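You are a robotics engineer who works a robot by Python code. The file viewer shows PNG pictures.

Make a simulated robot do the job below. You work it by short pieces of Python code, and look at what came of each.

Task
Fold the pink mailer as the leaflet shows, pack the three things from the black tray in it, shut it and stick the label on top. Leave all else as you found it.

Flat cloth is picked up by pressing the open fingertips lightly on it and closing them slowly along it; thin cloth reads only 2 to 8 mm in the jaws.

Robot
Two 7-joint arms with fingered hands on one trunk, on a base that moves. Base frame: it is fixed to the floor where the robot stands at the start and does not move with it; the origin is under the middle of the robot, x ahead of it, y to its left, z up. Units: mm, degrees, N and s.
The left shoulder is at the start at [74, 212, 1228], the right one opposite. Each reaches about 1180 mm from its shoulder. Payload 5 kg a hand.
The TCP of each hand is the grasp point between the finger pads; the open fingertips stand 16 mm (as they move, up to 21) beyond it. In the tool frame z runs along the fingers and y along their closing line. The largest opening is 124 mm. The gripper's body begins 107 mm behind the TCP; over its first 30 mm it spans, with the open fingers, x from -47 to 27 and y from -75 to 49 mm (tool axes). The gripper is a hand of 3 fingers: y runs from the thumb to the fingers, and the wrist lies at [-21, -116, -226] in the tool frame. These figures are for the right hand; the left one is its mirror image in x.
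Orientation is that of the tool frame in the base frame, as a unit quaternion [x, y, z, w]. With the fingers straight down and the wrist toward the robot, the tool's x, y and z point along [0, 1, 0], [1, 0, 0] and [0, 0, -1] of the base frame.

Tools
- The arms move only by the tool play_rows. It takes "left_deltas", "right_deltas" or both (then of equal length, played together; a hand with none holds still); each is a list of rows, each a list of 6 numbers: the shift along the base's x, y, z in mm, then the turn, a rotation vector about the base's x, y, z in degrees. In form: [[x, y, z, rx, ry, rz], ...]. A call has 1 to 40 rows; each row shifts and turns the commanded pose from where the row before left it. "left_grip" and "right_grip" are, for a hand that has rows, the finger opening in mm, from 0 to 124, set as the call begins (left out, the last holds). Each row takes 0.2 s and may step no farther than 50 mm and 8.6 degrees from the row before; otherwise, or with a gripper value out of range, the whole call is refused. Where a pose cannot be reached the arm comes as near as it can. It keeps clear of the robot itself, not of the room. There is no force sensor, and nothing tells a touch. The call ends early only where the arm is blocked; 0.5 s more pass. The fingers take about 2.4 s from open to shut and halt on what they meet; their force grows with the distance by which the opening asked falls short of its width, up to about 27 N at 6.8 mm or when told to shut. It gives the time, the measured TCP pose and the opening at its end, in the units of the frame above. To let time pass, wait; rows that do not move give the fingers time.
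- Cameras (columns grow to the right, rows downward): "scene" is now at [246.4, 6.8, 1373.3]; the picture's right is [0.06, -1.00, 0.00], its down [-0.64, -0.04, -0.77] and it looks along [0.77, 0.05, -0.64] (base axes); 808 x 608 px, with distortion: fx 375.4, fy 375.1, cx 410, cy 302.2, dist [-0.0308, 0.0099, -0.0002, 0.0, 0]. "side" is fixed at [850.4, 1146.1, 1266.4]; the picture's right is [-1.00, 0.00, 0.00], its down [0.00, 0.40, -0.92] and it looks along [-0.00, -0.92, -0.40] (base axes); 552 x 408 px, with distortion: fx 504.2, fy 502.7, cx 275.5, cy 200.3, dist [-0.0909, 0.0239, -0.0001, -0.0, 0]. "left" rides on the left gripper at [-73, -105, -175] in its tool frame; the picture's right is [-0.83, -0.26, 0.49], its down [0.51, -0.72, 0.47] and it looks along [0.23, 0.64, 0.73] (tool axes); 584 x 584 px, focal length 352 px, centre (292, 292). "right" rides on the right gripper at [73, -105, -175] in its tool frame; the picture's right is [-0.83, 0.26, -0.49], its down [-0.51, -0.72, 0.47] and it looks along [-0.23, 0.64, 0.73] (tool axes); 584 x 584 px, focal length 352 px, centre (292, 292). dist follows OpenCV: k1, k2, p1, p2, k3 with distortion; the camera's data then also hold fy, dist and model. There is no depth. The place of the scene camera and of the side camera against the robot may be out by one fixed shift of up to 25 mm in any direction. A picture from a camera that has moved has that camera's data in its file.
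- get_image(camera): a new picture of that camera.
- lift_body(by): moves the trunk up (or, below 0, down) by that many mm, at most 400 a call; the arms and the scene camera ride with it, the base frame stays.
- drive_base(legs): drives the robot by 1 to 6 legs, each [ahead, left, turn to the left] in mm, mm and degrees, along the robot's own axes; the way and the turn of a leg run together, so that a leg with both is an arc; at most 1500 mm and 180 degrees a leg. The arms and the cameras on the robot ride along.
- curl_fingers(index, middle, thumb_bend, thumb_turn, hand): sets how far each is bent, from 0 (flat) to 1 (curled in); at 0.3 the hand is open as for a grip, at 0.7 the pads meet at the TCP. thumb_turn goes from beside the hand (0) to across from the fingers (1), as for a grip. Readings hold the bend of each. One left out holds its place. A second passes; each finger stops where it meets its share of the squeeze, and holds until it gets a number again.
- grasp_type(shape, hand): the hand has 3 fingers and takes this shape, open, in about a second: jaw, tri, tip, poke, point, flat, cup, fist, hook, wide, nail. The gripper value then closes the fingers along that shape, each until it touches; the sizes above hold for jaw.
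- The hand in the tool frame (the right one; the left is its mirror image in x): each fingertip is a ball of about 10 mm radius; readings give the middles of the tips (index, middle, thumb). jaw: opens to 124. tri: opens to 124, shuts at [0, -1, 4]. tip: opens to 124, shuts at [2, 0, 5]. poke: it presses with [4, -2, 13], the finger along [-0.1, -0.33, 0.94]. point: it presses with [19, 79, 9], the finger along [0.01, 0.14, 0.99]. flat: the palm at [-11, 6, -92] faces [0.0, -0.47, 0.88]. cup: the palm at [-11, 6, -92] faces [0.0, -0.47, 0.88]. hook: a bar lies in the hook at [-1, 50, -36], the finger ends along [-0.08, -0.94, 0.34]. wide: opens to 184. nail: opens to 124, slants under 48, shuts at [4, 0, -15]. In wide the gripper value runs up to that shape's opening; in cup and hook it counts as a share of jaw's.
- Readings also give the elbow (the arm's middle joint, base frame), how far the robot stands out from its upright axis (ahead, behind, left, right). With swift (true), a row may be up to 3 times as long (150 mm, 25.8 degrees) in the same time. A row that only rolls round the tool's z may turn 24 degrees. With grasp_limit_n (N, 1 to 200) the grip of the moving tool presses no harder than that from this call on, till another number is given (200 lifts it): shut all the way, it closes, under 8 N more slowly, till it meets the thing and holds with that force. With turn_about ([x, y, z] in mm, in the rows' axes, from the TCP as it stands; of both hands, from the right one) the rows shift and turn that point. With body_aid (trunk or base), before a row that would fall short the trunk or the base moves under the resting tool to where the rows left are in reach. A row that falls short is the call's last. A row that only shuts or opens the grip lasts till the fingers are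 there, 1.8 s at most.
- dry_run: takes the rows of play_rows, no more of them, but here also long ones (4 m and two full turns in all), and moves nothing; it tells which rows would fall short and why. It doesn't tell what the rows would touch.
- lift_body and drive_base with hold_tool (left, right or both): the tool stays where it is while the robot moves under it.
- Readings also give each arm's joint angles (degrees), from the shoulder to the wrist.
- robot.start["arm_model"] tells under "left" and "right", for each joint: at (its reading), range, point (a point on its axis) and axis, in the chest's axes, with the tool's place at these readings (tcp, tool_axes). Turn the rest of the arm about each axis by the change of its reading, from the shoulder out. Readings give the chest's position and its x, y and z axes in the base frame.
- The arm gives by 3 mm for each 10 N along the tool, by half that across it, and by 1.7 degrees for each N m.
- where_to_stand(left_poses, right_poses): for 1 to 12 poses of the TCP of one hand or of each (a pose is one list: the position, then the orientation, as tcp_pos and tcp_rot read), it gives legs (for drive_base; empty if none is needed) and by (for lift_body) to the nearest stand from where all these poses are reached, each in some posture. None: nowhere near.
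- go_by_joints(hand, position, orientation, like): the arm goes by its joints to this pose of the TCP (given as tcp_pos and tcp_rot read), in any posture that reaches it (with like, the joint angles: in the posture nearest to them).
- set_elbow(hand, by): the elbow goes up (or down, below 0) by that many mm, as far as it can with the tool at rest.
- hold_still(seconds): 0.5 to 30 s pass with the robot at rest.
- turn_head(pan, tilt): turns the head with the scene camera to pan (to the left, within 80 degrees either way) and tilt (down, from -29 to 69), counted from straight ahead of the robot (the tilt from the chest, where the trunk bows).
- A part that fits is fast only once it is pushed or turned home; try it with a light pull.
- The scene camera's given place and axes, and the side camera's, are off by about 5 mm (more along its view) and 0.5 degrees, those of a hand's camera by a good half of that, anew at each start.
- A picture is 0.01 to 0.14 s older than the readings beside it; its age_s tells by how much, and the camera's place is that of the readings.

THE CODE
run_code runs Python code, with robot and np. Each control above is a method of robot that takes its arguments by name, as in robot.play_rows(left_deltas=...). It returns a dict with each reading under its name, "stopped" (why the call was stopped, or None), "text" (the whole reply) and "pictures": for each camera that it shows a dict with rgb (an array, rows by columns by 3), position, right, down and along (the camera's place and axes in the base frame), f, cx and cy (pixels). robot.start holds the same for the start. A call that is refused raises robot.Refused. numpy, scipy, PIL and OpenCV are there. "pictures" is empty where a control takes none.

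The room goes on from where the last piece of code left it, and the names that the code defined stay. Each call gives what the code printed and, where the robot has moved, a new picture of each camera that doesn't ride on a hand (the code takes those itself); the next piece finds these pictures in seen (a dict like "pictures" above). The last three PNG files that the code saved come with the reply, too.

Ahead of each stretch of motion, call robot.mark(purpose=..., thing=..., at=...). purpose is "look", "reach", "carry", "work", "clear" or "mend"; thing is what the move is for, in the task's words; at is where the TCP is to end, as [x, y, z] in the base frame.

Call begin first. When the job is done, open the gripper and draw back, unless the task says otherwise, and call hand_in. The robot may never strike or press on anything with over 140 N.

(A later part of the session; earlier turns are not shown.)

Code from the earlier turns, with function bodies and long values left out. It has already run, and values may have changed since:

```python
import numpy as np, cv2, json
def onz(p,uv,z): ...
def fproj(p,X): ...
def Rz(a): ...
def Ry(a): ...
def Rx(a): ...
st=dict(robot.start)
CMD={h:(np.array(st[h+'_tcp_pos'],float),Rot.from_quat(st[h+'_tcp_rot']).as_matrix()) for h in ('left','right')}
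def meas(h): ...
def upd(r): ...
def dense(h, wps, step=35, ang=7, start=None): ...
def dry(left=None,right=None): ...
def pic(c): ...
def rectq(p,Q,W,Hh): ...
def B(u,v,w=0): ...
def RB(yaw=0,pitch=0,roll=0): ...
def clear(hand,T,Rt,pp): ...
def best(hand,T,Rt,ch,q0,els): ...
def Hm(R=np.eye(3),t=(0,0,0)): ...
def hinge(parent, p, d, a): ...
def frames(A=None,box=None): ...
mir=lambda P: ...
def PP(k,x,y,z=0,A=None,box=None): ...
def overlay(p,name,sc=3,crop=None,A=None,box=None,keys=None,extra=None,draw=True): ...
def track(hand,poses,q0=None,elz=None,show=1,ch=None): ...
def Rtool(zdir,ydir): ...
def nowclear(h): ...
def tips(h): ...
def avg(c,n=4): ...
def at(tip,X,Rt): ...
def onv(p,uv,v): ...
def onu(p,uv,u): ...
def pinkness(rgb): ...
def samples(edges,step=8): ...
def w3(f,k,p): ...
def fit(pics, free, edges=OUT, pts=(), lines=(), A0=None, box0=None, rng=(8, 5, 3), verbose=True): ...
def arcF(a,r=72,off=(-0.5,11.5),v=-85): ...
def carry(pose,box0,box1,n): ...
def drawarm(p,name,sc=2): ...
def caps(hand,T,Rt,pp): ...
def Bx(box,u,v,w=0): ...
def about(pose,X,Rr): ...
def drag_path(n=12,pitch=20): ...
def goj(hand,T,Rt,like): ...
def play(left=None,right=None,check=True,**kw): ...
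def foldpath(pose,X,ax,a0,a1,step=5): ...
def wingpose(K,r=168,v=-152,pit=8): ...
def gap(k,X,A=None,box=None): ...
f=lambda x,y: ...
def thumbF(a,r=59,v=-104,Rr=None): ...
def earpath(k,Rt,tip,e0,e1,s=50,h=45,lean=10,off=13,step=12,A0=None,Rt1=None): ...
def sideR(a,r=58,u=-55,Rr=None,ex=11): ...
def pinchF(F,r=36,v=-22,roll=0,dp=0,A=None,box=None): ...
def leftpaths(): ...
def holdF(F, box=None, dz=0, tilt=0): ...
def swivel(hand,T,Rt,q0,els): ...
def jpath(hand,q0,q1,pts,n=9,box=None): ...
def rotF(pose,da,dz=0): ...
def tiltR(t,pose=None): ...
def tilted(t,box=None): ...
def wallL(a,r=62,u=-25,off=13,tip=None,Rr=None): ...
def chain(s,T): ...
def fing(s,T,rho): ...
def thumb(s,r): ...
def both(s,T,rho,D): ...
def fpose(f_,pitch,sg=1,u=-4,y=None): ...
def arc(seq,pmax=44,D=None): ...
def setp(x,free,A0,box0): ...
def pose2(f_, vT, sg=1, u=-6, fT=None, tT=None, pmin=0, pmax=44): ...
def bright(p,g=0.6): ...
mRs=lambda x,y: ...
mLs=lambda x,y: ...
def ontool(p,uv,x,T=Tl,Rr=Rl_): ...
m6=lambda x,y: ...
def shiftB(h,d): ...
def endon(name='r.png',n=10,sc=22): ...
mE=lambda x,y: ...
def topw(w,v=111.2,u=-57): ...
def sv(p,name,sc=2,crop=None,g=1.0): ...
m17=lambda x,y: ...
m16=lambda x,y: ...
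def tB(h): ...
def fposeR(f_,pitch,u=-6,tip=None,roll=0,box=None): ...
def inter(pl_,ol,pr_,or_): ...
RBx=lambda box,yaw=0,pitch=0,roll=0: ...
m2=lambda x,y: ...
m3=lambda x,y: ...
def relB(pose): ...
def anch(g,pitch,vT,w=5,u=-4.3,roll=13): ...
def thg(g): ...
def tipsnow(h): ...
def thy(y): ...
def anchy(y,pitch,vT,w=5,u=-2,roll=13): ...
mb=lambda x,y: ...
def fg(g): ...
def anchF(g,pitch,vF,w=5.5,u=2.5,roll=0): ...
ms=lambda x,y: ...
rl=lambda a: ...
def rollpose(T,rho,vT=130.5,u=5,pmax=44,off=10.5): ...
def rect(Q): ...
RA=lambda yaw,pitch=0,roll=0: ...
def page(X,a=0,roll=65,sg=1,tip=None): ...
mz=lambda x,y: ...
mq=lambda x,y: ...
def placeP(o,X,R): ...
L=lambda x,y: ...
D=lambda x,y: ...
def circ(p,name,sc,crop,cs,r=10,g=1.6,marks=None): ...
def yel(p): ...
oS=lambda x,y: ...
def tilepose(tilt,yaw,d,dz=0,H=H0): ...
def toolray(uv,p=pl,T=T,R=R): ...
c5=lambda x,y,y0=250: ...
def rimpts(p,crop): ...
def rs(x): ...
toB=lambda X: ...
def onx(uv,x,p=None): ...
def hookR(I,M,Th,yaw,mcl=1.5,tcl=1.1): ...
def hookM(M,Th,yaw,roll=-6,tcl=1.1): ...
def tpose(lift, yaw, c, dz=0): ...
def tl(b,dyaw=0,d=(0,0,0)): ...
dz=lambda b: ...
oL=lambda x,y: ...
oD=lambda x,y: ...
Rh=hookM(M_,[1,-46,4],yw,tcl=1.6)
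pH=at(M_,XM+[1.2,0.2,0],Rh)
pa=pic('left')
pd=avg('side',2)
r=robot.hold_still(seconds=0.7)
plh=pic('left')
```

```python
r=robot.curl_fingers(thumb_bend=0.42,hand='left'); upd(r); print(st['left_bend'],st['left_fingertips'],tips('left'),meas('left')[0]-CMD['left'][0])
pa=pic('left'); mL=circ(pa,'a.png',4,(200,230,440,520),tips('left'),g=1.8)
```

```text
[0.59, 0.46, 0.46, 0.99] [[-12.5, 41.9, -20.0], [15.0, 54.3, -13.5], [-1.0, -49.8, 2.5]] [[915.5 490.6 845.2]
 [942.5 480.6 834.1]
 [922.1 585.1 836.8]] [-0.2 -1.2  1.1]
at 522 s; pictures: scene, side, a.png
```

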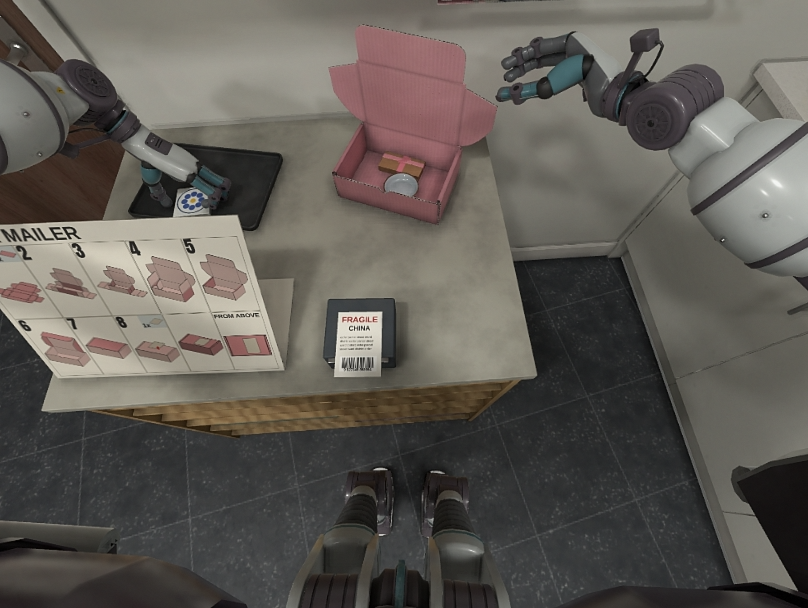

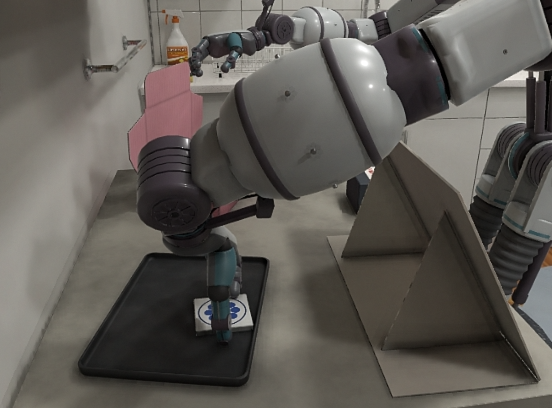

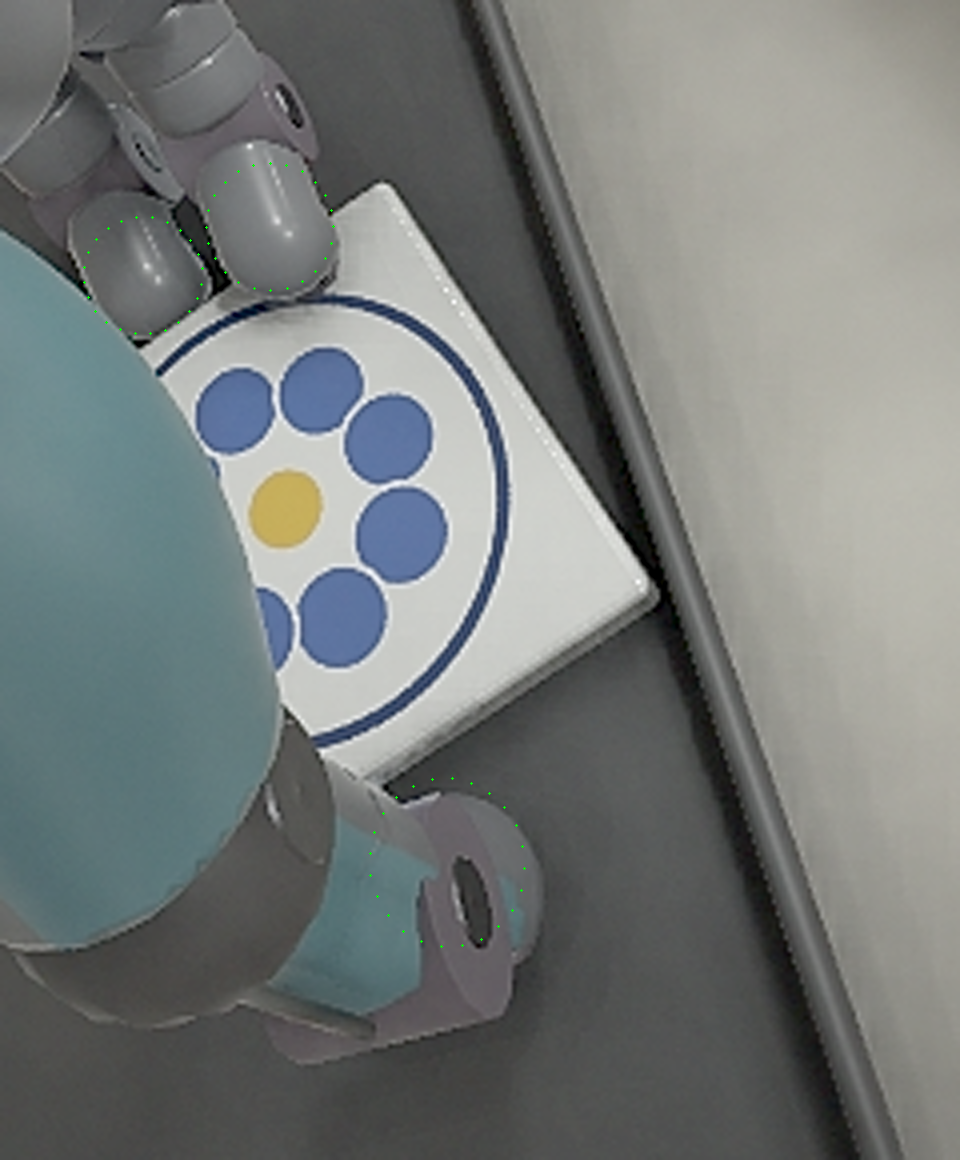

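```python
r=robot.curl_fingers(thumb_bend=0.68,hand='left'); upd(r); print(st['left_bend'],st['left_fingertips'],tips('left')[2],meas('left')[0]-CMD['left'][0])
for i in range(3):
    if st['left_fingertips'][2][2]>4.8: break
    r=robot.hold_still(seconds=0.6); upd(r); print(st['left_bend'],st['left_fingertips'],tips('left')[2],meas('left')[0]-CMD['left'][0])
plh=pic('left'); mL=circ(plh,'l.png',4,(200,230,440,520),tips('left'),g=1.8)
```

```text
[0.59, 0.44, 0.52, 1.0] [[-12.5, 41.9, -20.0], [14.6, 57.1, -13.2], [5.8, -36.6, 3.6]] [928.8 574.1 835.1] [-0.4  0.4  2.7]
[0.59, 0.44, 0.51, 1.0] [[-12.5, 41.9, -20.0], [15.1, 58.0, -12.1], [3.3, -36.3, 3.2]] [927.7 574.7 836.2] [0.8 1.5 3.2]
[0.59, 0.43, 0.53, 1.0] [[-12.5, 41.9, -20.0], [15.1, 58.0, -12.1], [4.1, -35.5, 4.2]] [928.1 573.9 836.2] [0.6 1.3 4.2]
[0.59, 0.43, 0.54, 1.0] [[-12.5, 41.9, -20.0], [15.1, 58.0, -12.1], [4.1, -35.5, 4.2]] [928.2 573.9 836.3] [0.7 1.3 4.3]
at 525 s; pictures: scene, side, l.png
```

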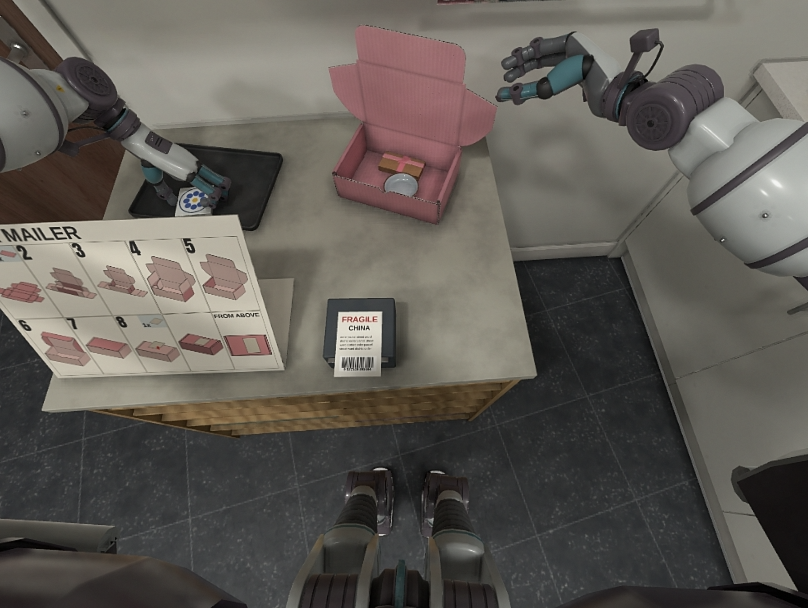

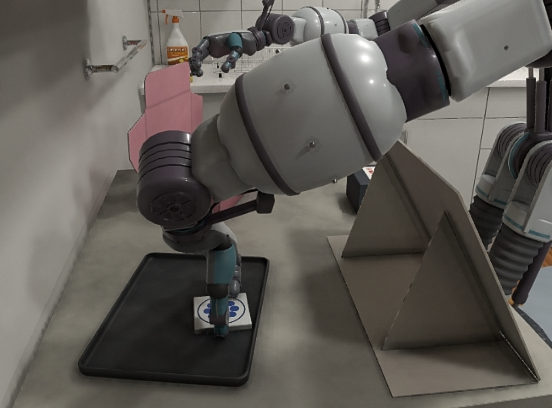

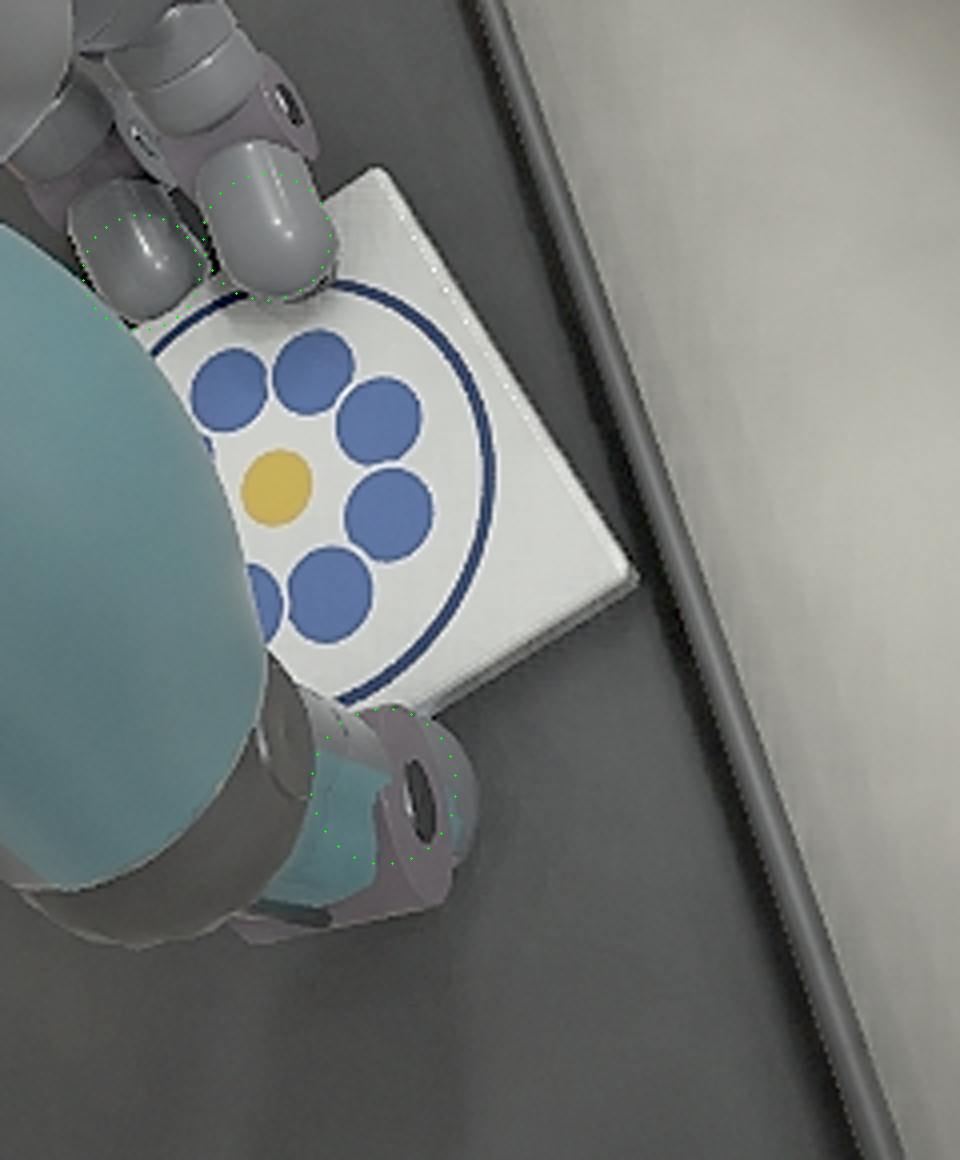

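```python
Ph0=CMD['left']; Mc=Ph0[0]+Ph0[1]@np.array([15.1,58,-12.1])
A_=onz(plh,mL(378,168)+[.6,.4],835); B_=onz(plh,mL(632,572)+[.6,.4],835); y0=-np.degrees(np.arctan2(*(B_-A_)[:2])); c0t=onz(plh,mL(277,488)+[.6,.4],835); print(A_,B_,y0,c0t,tips('left'))
Y=19.5-y0; Sx_=917-c0t[0]
seq=[(.3,0,0,1),(.7,0,0,1.8),(1.2,0,0,2.2),(1.8,0,0,2.4),(2.6,0,0,2.4),(3.6,0,0,2.4),(5,0,0,2.4),(6.8,0,0,2.4),(8.8,0,0,2.4),(10.8,.1,0,2.5),(12.6,.3,.05,2.6),(14,.6,.2,2.8),(14.8,.85,.45,3),(15,1,.75,3),(15,1,.95,3),(14,1,1,3),(12.8,1,1,3)]
P=[tl(b,Y*y,(Sx_*s,0,z)) for b,y,s,z in seq]
o=track('left',P,show=8)
r=play(left=P); print(st['left_bend'],st['left_fingertips'],tips('left'),nowclear('left'))
pl=pic('left'); mL=circ(pl,'l.png',4,(200,230,440,520),tips('left'),g=1.8); pd=avg('side',2); mD=circ(pd,'d.png',9,(170,260,290,370),[],g=1.8)
```

```text
[897.6 483.1 835. ] [885.  560.6 835. ] 9.238578063702628 [930.7 527.4 835. ] [[916.4 492.8 847.4]
 [943.5 479.6 834.1]
 [928.2 573.9 836.3]]
0 [925. 537. 831.] [ 76.  57. -96.  62. -59.  69.  87.] 0.0 [ 570.  613. 1266.] {'leaf': (61, 'bulb')}
8 [925. 536. 842.] [ 79.  57. -98.  67. -69.  68.  96.] 0.0 [ 575.  613. 1278.] {'leaf': (72, 'bulb'), 'shelf': (119, 'bulb')}
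16 [910. 534. 846.] [ 80.  59. -99.  72. -73.  65. 111.] 0.0 [ 562.  625. 1288.] {'leaf': (65, 'bulb')}
left tcp [910.2 533.5 845.5] err [ 0.1 -0.9 -0.9] [ 0.  -0.2  0. ] grip 65.7 elbow [565.6, 624.2, 1289.9] q [81.2, 59.4, -100.8, 72.1, -72.2, 64.0, 110.8]
[0.59, 0.42, 0.59, 1.0] [[-12.5, 41.9, -20.0], [13.5, 60.1, -15.4], [3.7, -32.6, 5.3]] [[910.  485.6 849.6]
 [937.4 477.1 835.3]
 [906.6 565.8 852.5]] {'leaf': (65, 'bulb')}
at 528 s; pictures: scene, side, l.png, d.png
```

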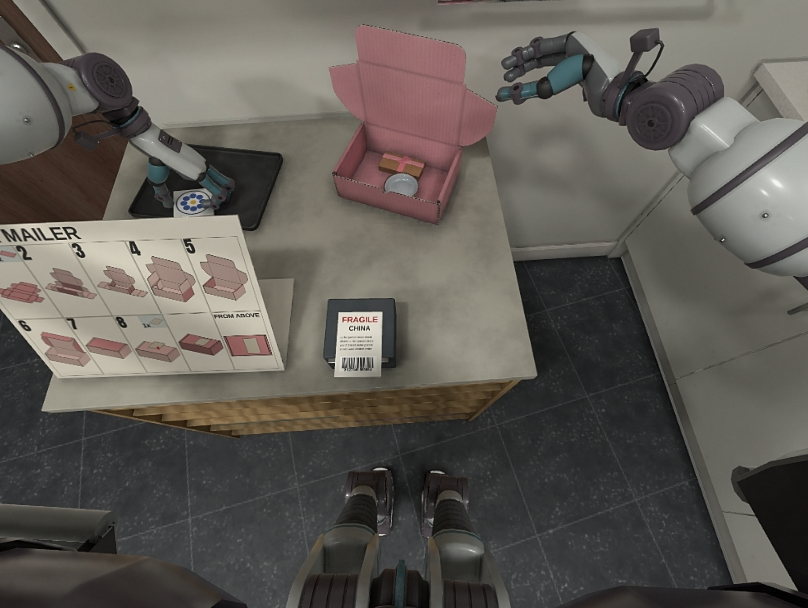

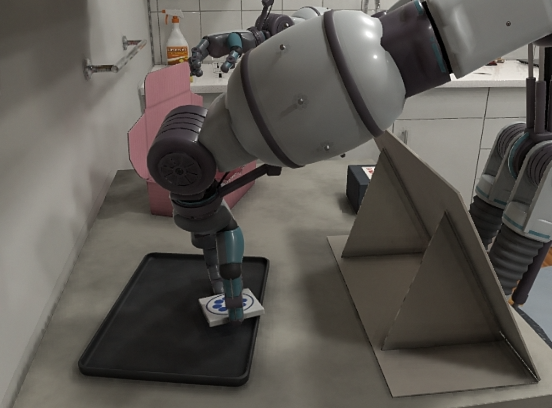

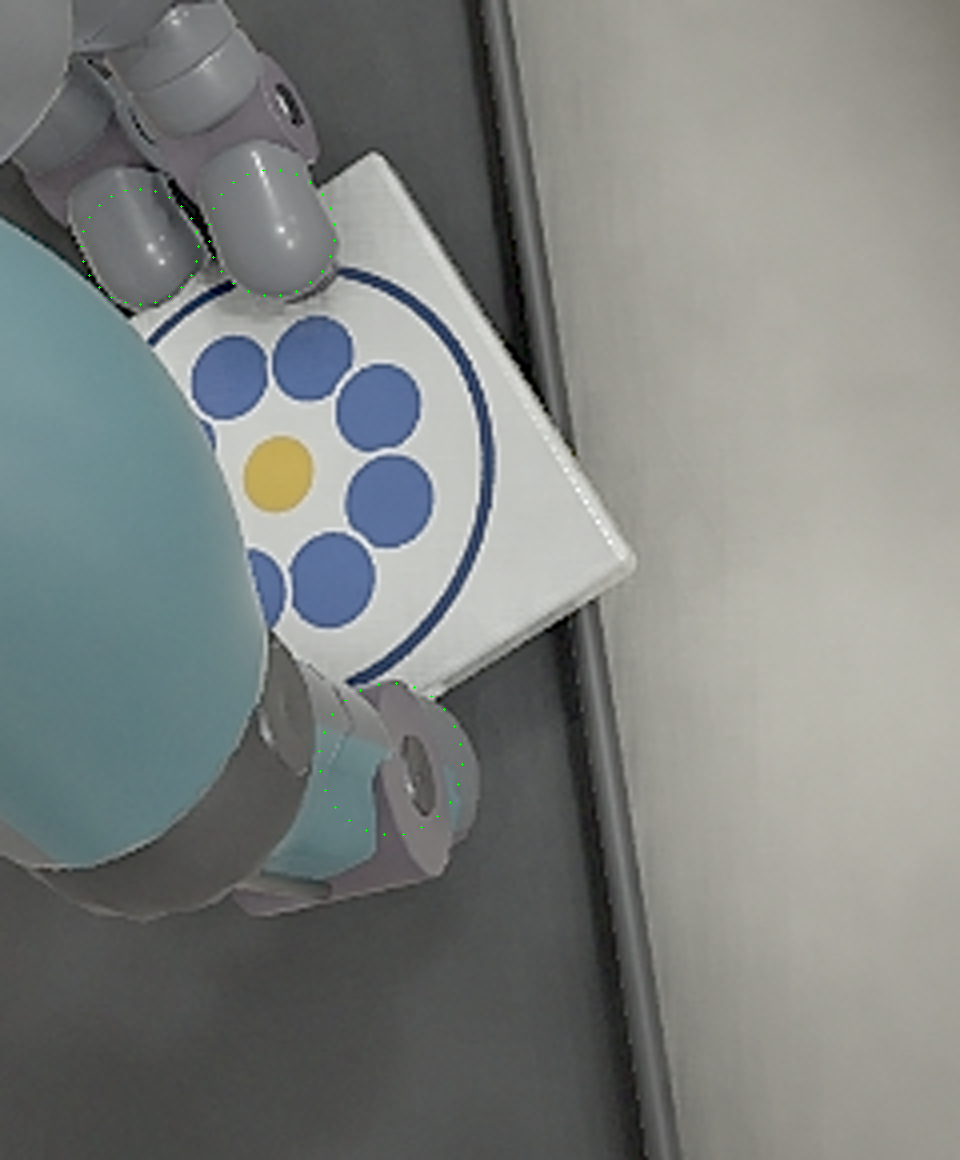

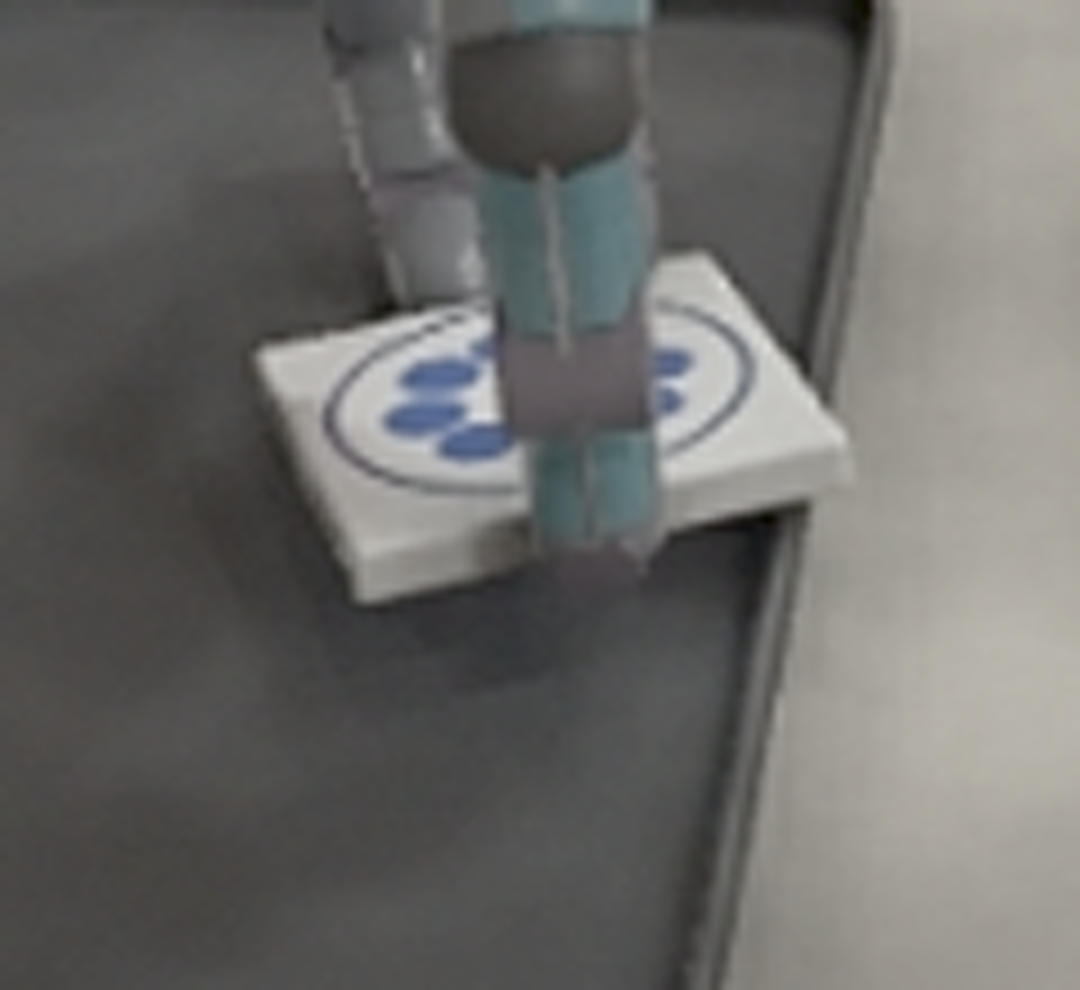

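```python
import inspect
pl=avg('left',4); ps=avg('scene',3); pd=avg('side',3)
sv(pl,'a.png',1.7,None,1.5); sv(ps,'b.png',1.4,None,1.2); sv(pd,'c.png',2,None,1.2)
print(tips('left').round(1), st['left_bend'], meas('left')[0], CMD['left'][0])
```

```text
[[910.  485.6 849.6]
 [937.4 477.1 835.3]
 [906.6 565.8 852.5]] [0.59, 0.42, 0.59, 1.0] [910.2 533.5 845.5] [910.1 534.4 846.4]
at 528 s; pictures: a.png, b.png, c.png
```

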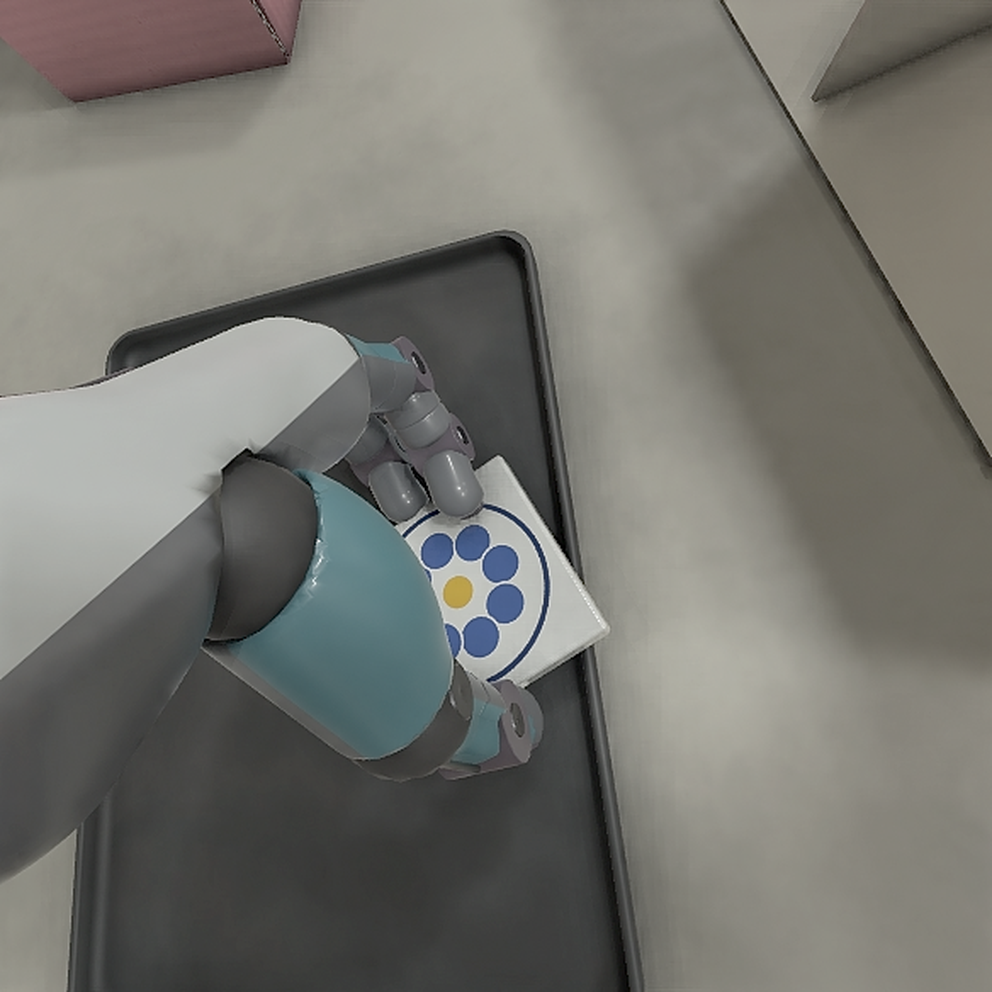

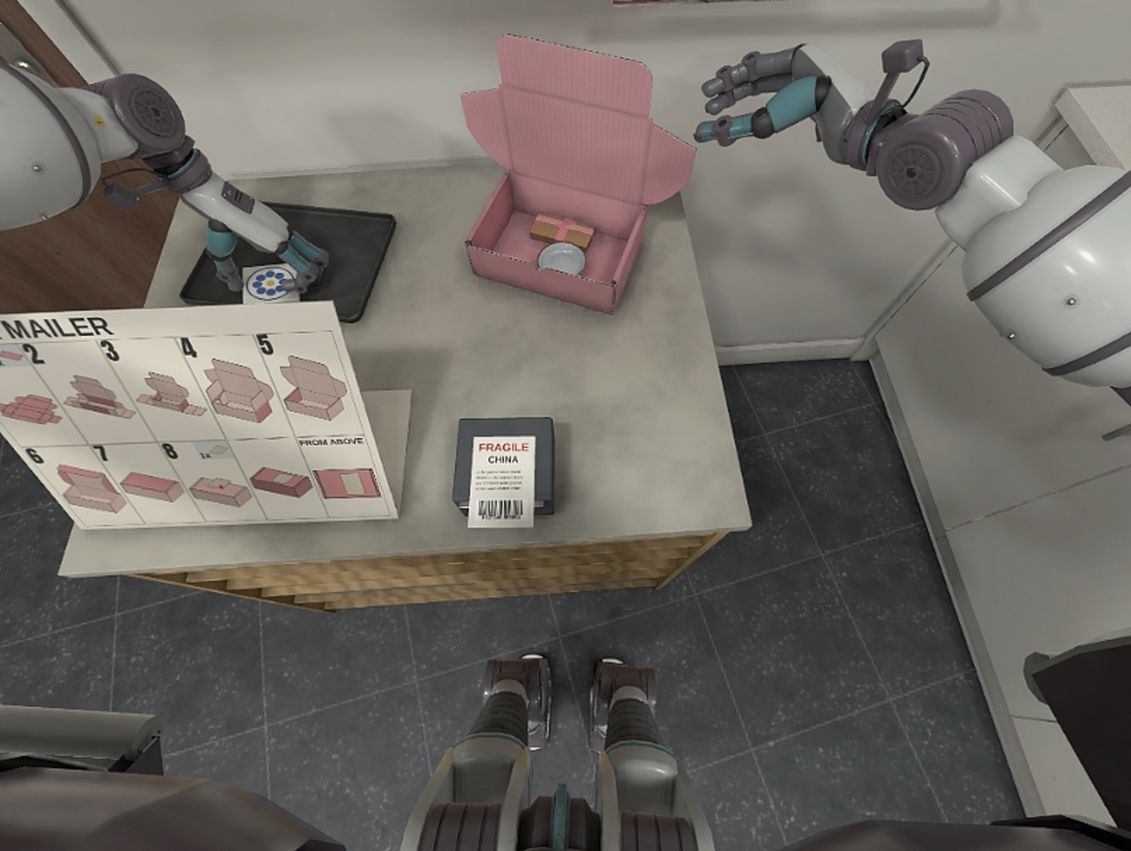

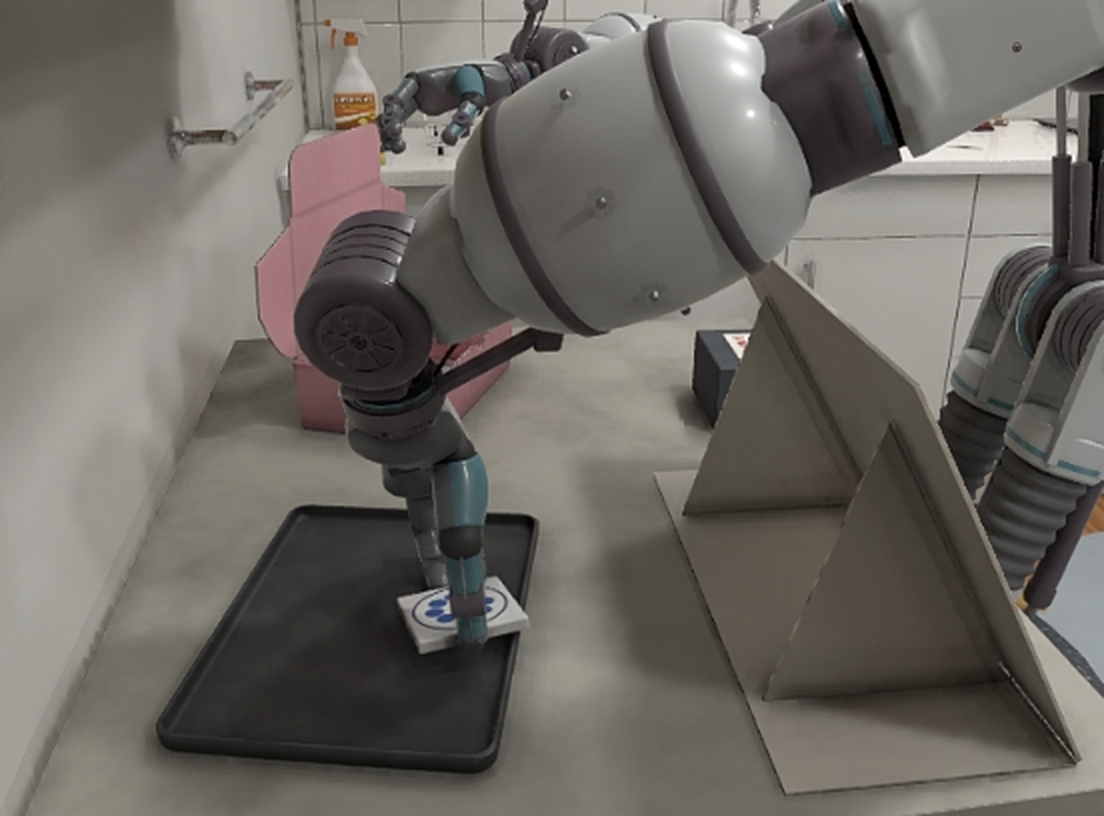

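```python
robot.mark(purpose='mend',thing='tile: let it rest on the tray rim for a deeper grip',at=list(map(float,tl(10.5,Y,(Sx_,0,2))[0])))
r=play(left=dense('left',[(*tl(10.5,Y,(Sx_,0,2)),2)]))
r=upd(robot.curl_fingers(thumb_bend=0.44,hand='left'))
print(st['left_bend'],tips('left').round(1))
pl=avg('left',4); pd=avg('side',3)
sv(pl,'a.png',3,(150,180,450,480),1.5); sv(pd,'c.png',5,(150,240,310,370),1.4)
```

```text
left tcp [910.6 533.7 844.2] err [ 0.6 -1.1  1.2] [ 0.1 -0.3  0.3] grip 65.8 elbow [557.8, 627.7, 1287.5] q [80.2, 60.0, -99.8, 71.7, -70.3, 63.1, 108.7]
[0.59, 0.42, 0.4, 1.0] [[909.6 486.4 849.7]
 [938.1 478.3 836.6]
 [899.7 588.5 859.3]]
at 530 s; pictures: scene, side, a.png, c.png
```

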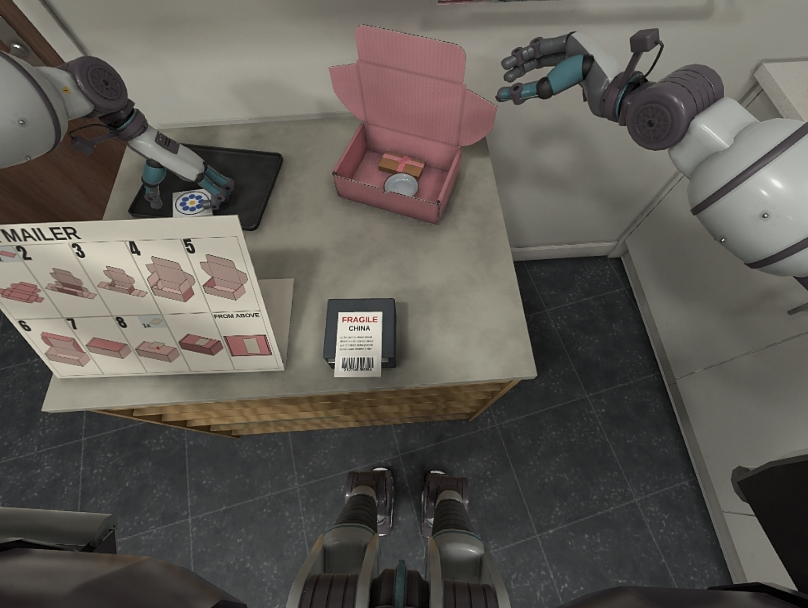

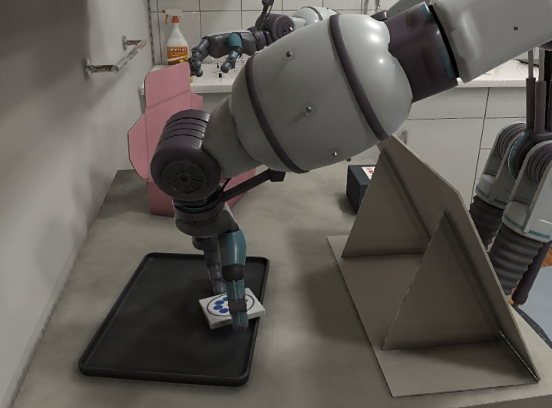

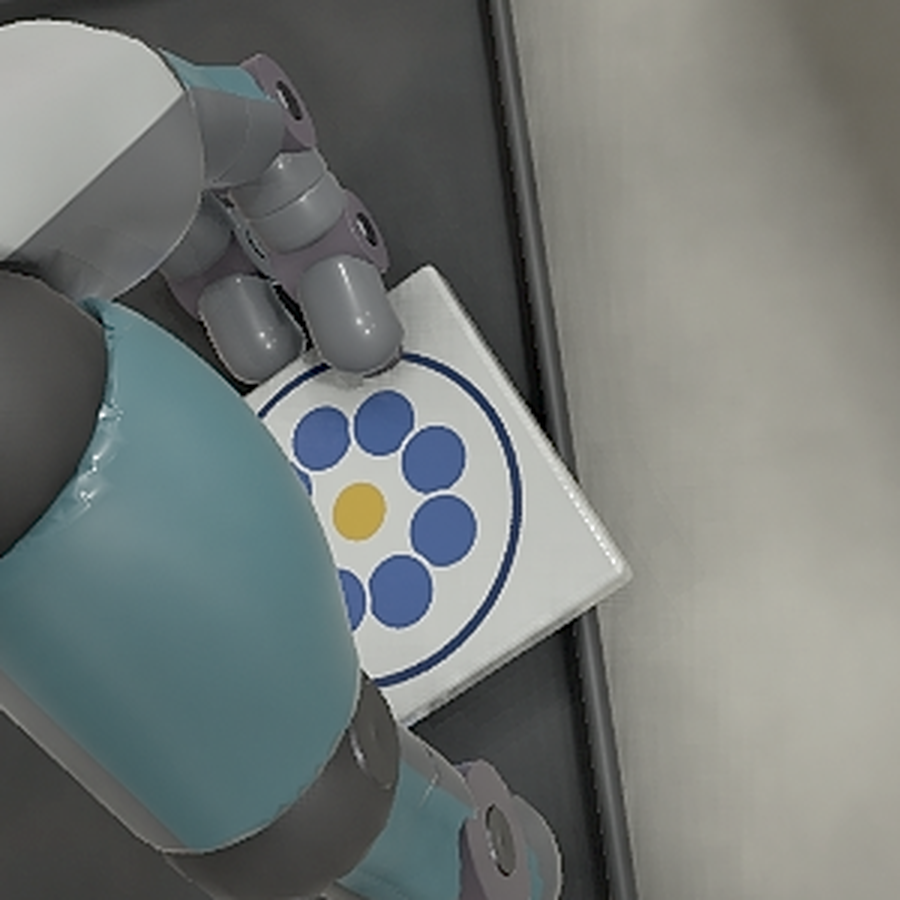

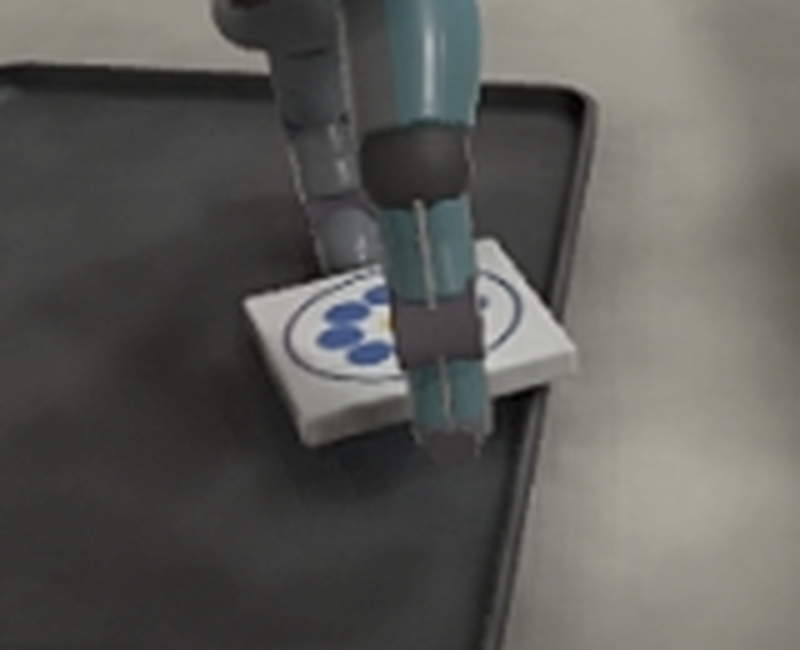

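```python
print(meas('left')[1].round(2)); print(RA(-70.5).round(2))
Tt=np.array([915,524,872.])
for yaw,pit in((-70.5,0),(-70.5,-3),(-70.5,5)):
    print(yaw,pit)
    W=dense('left',[(CMD['left'][0]+[0,-2,12],CMD['left'][1],12),(Tt,RA(yaw,pit),12),(Tt-[0,0,32],RA(yaw,pit),16)])
    o=track('left',W,show=2)
```

```text
[[ 1.   0.2 -0.2]
 [ 0.2 -0.9  0.3]
 [-0.1 -0.3 -0.9]]
[[ 0.9  0.3  0. ]
 [ 0.3 -0.9  0. ]
 [ 0.   0.  -1. ]]
-70.5 0
0 [910. 534. 849.] [  81.   60. -100.   72.  -70.   64.  109.] 0.0 [ 558.  629. 1290.] {'leaf': (64, 'bulb')}
2 [911. 531. 859.] [ 80.  63. -98.  74. -66.  61. 106.] 0.0 [ 541.  640. 1293.] {'leaf': (59, 'bulb')}
4 [914. 526. 868.] [ 77.  66. -95.  75. -56.  56.  99.] 0.0 [ 512.  655. 1293.] {'leaf': (42, 'bulb')}
6 [915. 524. 856.] [ 74.  67. -94.  74. -50.  52.  94.] 0.0 [ 503.  658. 1285.] {'leaf': (24, 'bulb')}
7 [915. 524. 840.] [ 73.  66. -94.  73. -49.  52.  92.] 0.0 [ 508.  654. 1278.] {'leaf': (15, 'bulb')}
-70.5 -3
0 [910. 534. 849.] [  81.   60. -100.   72.  -70.   64.  109.] 0.0 [ 558.  629. 1290.] {'leaf': (64, 'bulb')}
2 [912. 530. 861.] [ 80.  63. -98.  74. -66.  60. 107.] 0.0 [ 538.  642. 1294.] {'leaf': (57, 'bulb')}
4 [915. 524. 872.] [ 77.  68. -95.  77. -55.  53.  99.] 0.0 [ 502.  660. 1295.] {'leaf': (38, 'bulb')}
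6 [915. 524. 840.] [ 74.  66. -95.  74. -53.  51.  96.] 0.0 [ 511.  653. 1282.] {'leaf': (20, 'bulb')}
-70.5 5
0 [910. 534. 849.] [  81.   60. -100.   72.  -70.   64.  109.] 0.0 [ 558.  629. 1290.] {'leaf': (64, 'bulb')}
2 [911. 531. 859.] [ 80.  63. -98.  73. -65.  61. 105.] 0.0 [ 539.  641. 1292.] {'leaf': (57, 'bulb')}
4 [914. 526. 868.] [ 76.  67. -94.  74. -51.  56.  95.] 0.0 [ 508.  656. 1289.] {'leaf': (35, 'bulb')}
6 [915. 524. 856.] [ 72.  67. -92.  72. -43.  53.  87.] 0.0 [ 499.  658. 1278.] {'leaf': (14, 'bulb')}
7 [915. 524. 840.] [ 71.  66. -92.  70. -42.  53.  86.] 0.0 [ 504.  654. 1271.] {'leaf': (5, 'bulb')}
at 530 s; pictures: none, as the robot has not moved
```

```python
for yaw,pit,rol in((-70.5,-2,-4.5),(-70.5,-2,-8),(-72,-2,-6)):
  for elz in (None,1305):
    print(yaw,pit,rol,elz)
    W=dense('left',[(CMD['left'][0]+[0,-2,12],CMD['left'][1],12),(Tt,RA(yaw,pit,rol),12),(Tt-[0,0,32],RA(yaw,pit,rol),16)])
    o=track('left',W,show=20,elz=elz)
```

```text
-70.5 -2 -4.5 None
0 [910. 534. 849.] [  81.   60. -100.   72.  -70.   64.  109.] 0.0 [ 558.  629. 1290.] {'leaf': (64, 'bulb')}
6 [915. 524. 840.] [ 74.  64. -95.  70. -50.  56.  96.] 0.0 [ 525.  645. 1275.] {'leaf': (26, 'bulb')}
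-70.5 -2 -4.5 1305
0 [910. 534. 849.] [  84.   60. -105.   72.  -68.   62.  108.] 0.0 [ 563.  628. 1302.] {'leaf': (69, 'bulb')}
6 [915. 524. 840.] [  82.   63. -108.   70.  -43.   53.   92.] 0.0 [ 538.  642. 1299.] {'leaf': (38, 'bulb')}
-70.5 -2 -8 None
0 [910. 534. 849.] [  81.   60. -100.   72.  -70.   64.  109.] 0.0 [ 558.  629. 1290.] {'leaf': (64, 'bulb')}
6 [915. 524. 840.] [ 74.  62. -95.  66. -49.  60.  96.] 0.0 [ 536.  637. 1270.] {'leaf': (32, 'bulb')}
-70.5 -2 -8 1305
0 [910. 534. 849.] [  84.   60. -105.   72.  -68.   62.  108.] 0.0 [ 563.  628. 1302.] {'leaf': (69, 'bulb')}
6 [915. 524. 840.] [  83.   61. -110.   66.  -40.   57.   92.] 0.0 [ 553.  634. 1298.] {'leaf': (46, 'bulb')}
-72 -2 -6 None
0 [910. 534. 849.] [  81.   60. -100.   72.  -70.   64.  109.] 0.0 [ 558.  629. 1290.] {'leaf': (64, 'bulb')}
6 [915. 524. 840.] [ 74.  63. -95.  68. -50.  59.  95.] 0.0 [ 532.  640. 1272.] {'leaf': (30, 'bulb')}
-72 -2 -6 1305
0 [910. 534. 849.] [  84.   60. -105.   72.  -68.   62.  108.] 0.0 [ 563.  628. 1302.] {'leaf': (69, 'bulb')}
6 [915. 524. 840.] [  83.   62. -109.   68.  -41.   56.   91.] 0.0 [ 547.  637. 1299.] {'leaf': (43, 'bulb')}
at 530 s; pictures: none, as the robot has not moved
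```

```python
robot.mark(purpose='reach',thing='tile',at=[915,524,872])
Rt0=RA(-70.5,-2,-5)
W=dense('left',[(CMD['left'][0]+[0,-3,12],CMD['left'][1],8),(Tt,Rt0,12)])
r=play(left=W)
r=upd(robot.grasp_type(shape='jaw',hand='left'))
print(nowclear('left'), st['left_grip_width'])
pl=avg('left',4); pd=avg('side',4); ps=avg('scene',4)
sv(pl,'a.png',3,(150,180,450,480),1.5); sv(pd,'c.png',5,(150,240,310,370),1.4); sv(ps,'b.png',7,(130,140,260,240),1.3)
```

```text
left tcp [913.2 526.3 870.5] err [-1.8  2.3 -1.5] [-0.   0.2  0.1] grip 82.5 elbow [515.1, 653.4, 1285.8] q [75.5, 65.5, -93.0, 71.9, -52.2, 58.8, 99.0]
{'leaf': (40, 'bulb')} 121.0
at 532 s; pictures: scene, side, a.png, c.png, b.png
```

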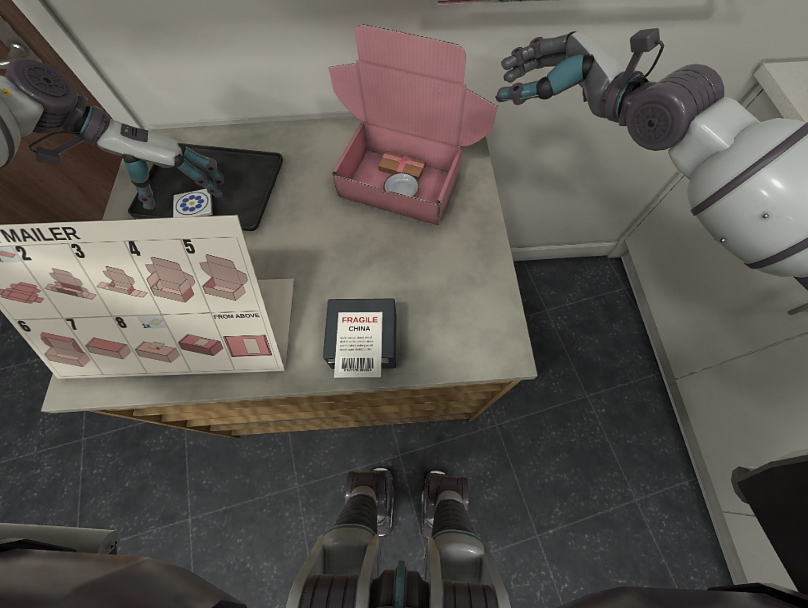

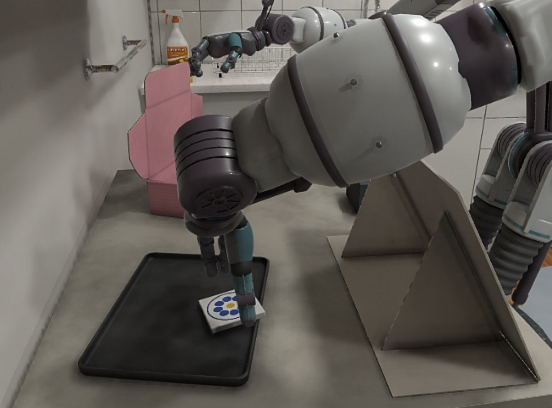

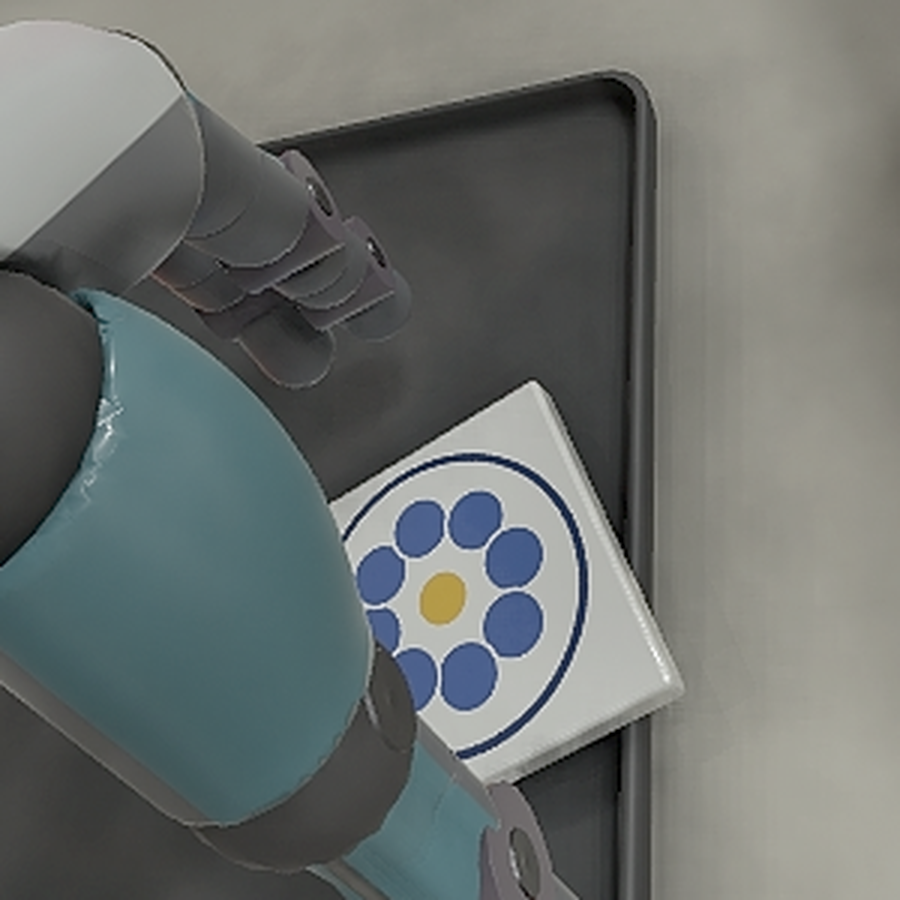

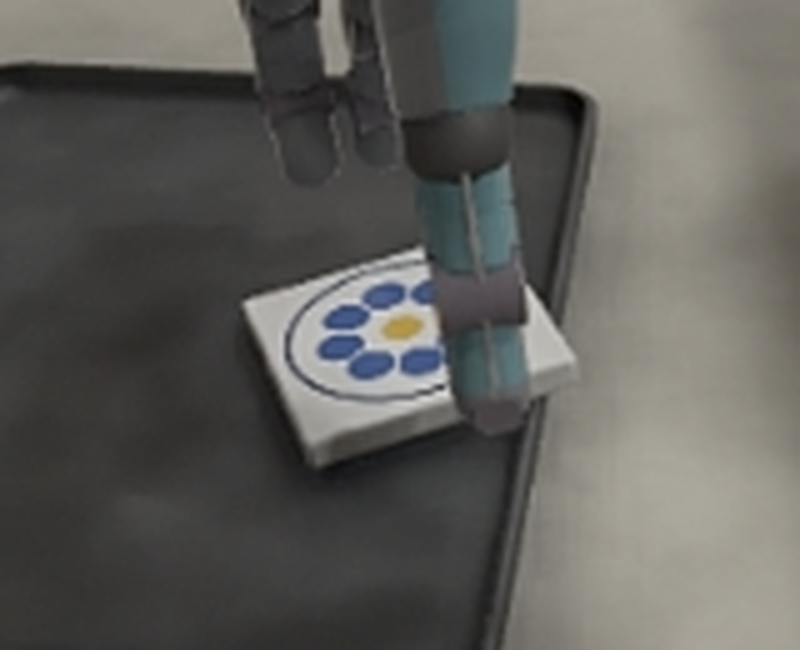

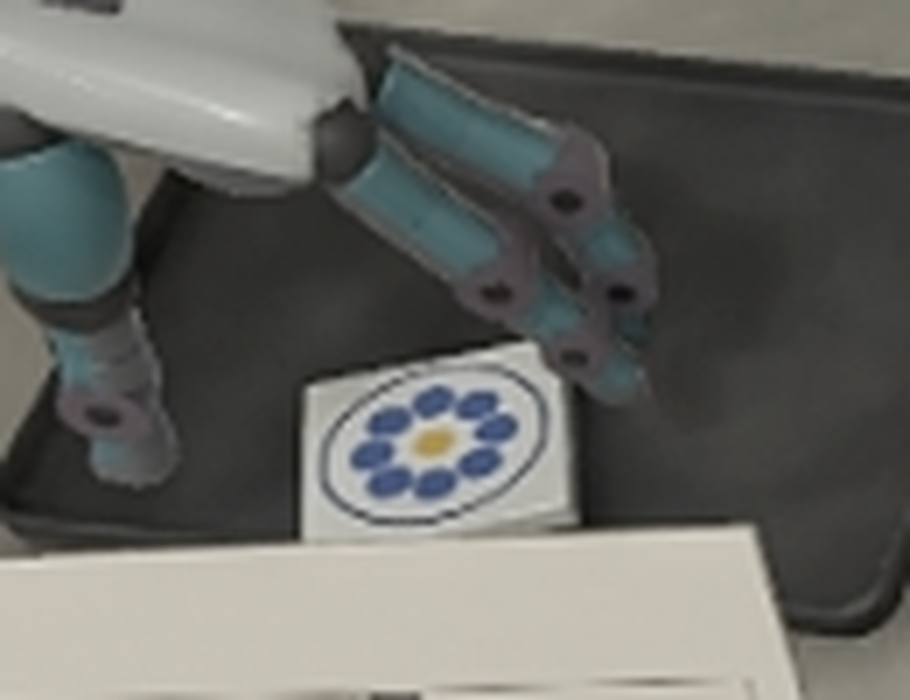

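```python
from scipy.optimize import least_squares
def px(crop,sc,x,y): return np.array((crop[0]+(x+.5)/sc-.5,crop[1]+(y+.5)/sc-.5))
h=39.1
obs=[(pl,px((150,180),3,531,381),(-h,-h,0),[.6,.4],1),(pl,px((150,180),3,675,684),(-h,h,0),[.6,.4],1),(pl,px((150,180),3,443,598),(0,0,0),[.6,.4],1.5),
(pd,px((150,240),5,244,300),(h,-h,0),[-1.2,.5],1),(pd,px((150,240),5,313,449),(h,h,0),[-1.2,.5],1),(pd,px((150,240),5,575,358),(-h,h,0),[-1.2,.5],1),(pd,px((150,240),5,401,328),(0,0,0),[-1.2,.5],1.5),
(ps,px((130,140),7,305,385),(h,h,0),[1.6,-.2],1),(ps,px((130,140),7,539,340),(h,-h,0),[1.6,-.2],1),(ps,px((130,140),7,569,509),(-h,-h,0),[1.6,-.2],1),(ps,px((130,140),7,434,442),(0,0,0),[1.6,-.2],1.5)]
for sgn in (1,-1):
    def res(v):
        R=Rz(v[3])@Ry(v[4])@Rx(v[5]); o=[]
        for p,uv,X,off,w in obs:
            o+=list(w*(fproj(p,np.array([v[:3]+R@np.array(X)]))[0]+sgn*np.array(off)-uv))
        return o
    s=least_squares(res,[917,524,839,19,5,0]); v=s.x
    R=Rz(v[3])@Ry(v[4])@Rx(v[5])
    print(sgn,v.round(1),np.round(s.fun,1))
    print([ (v[:3]+R@np.array([a*39.6,b*39.6,-8.4])).round(1) for a,b in((1,1),(1,-1),(-1,-1),(-1,1))])
```

```text
1 [915.4 527.9 845.8  21.4   6.4   2.8] [ 0.7 -1.1  1.2 -0.5  1.7  1.8 -1.   0.5 -1.6 -1.1 -1.1 -0.7 -0.6 -0.   0.3 -0.9  2.8 -2.  -0.1 -2.4  0.3 -1.6]
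[array([936.8, 579.2, 834.9]), array([965.2, 505.4, 831.1]), array([891.9, 476.7, 840. ]), array([863.5, 550.5, 843.8])]
-1 [917.2 526.1 841.1  20.9   4.5   1.9] [ 0.  -0.2 -1.  -1.   0.2  0.   0.4  0.2 -0.5 -0.6  0.1  1.6  1.4  1.4 -0.7 -0.1  1.3 -1.4 -1.1 -0.9 -1.2  0.1]
[array([939.4, 577.2, 830.9]), array([967.4, 503.1, 828.3]), array([893.6, 475. , 834.5]), array([865.6, 549. , 837.1])]
at 532 s; pictures: none, as the robot has not moved
```

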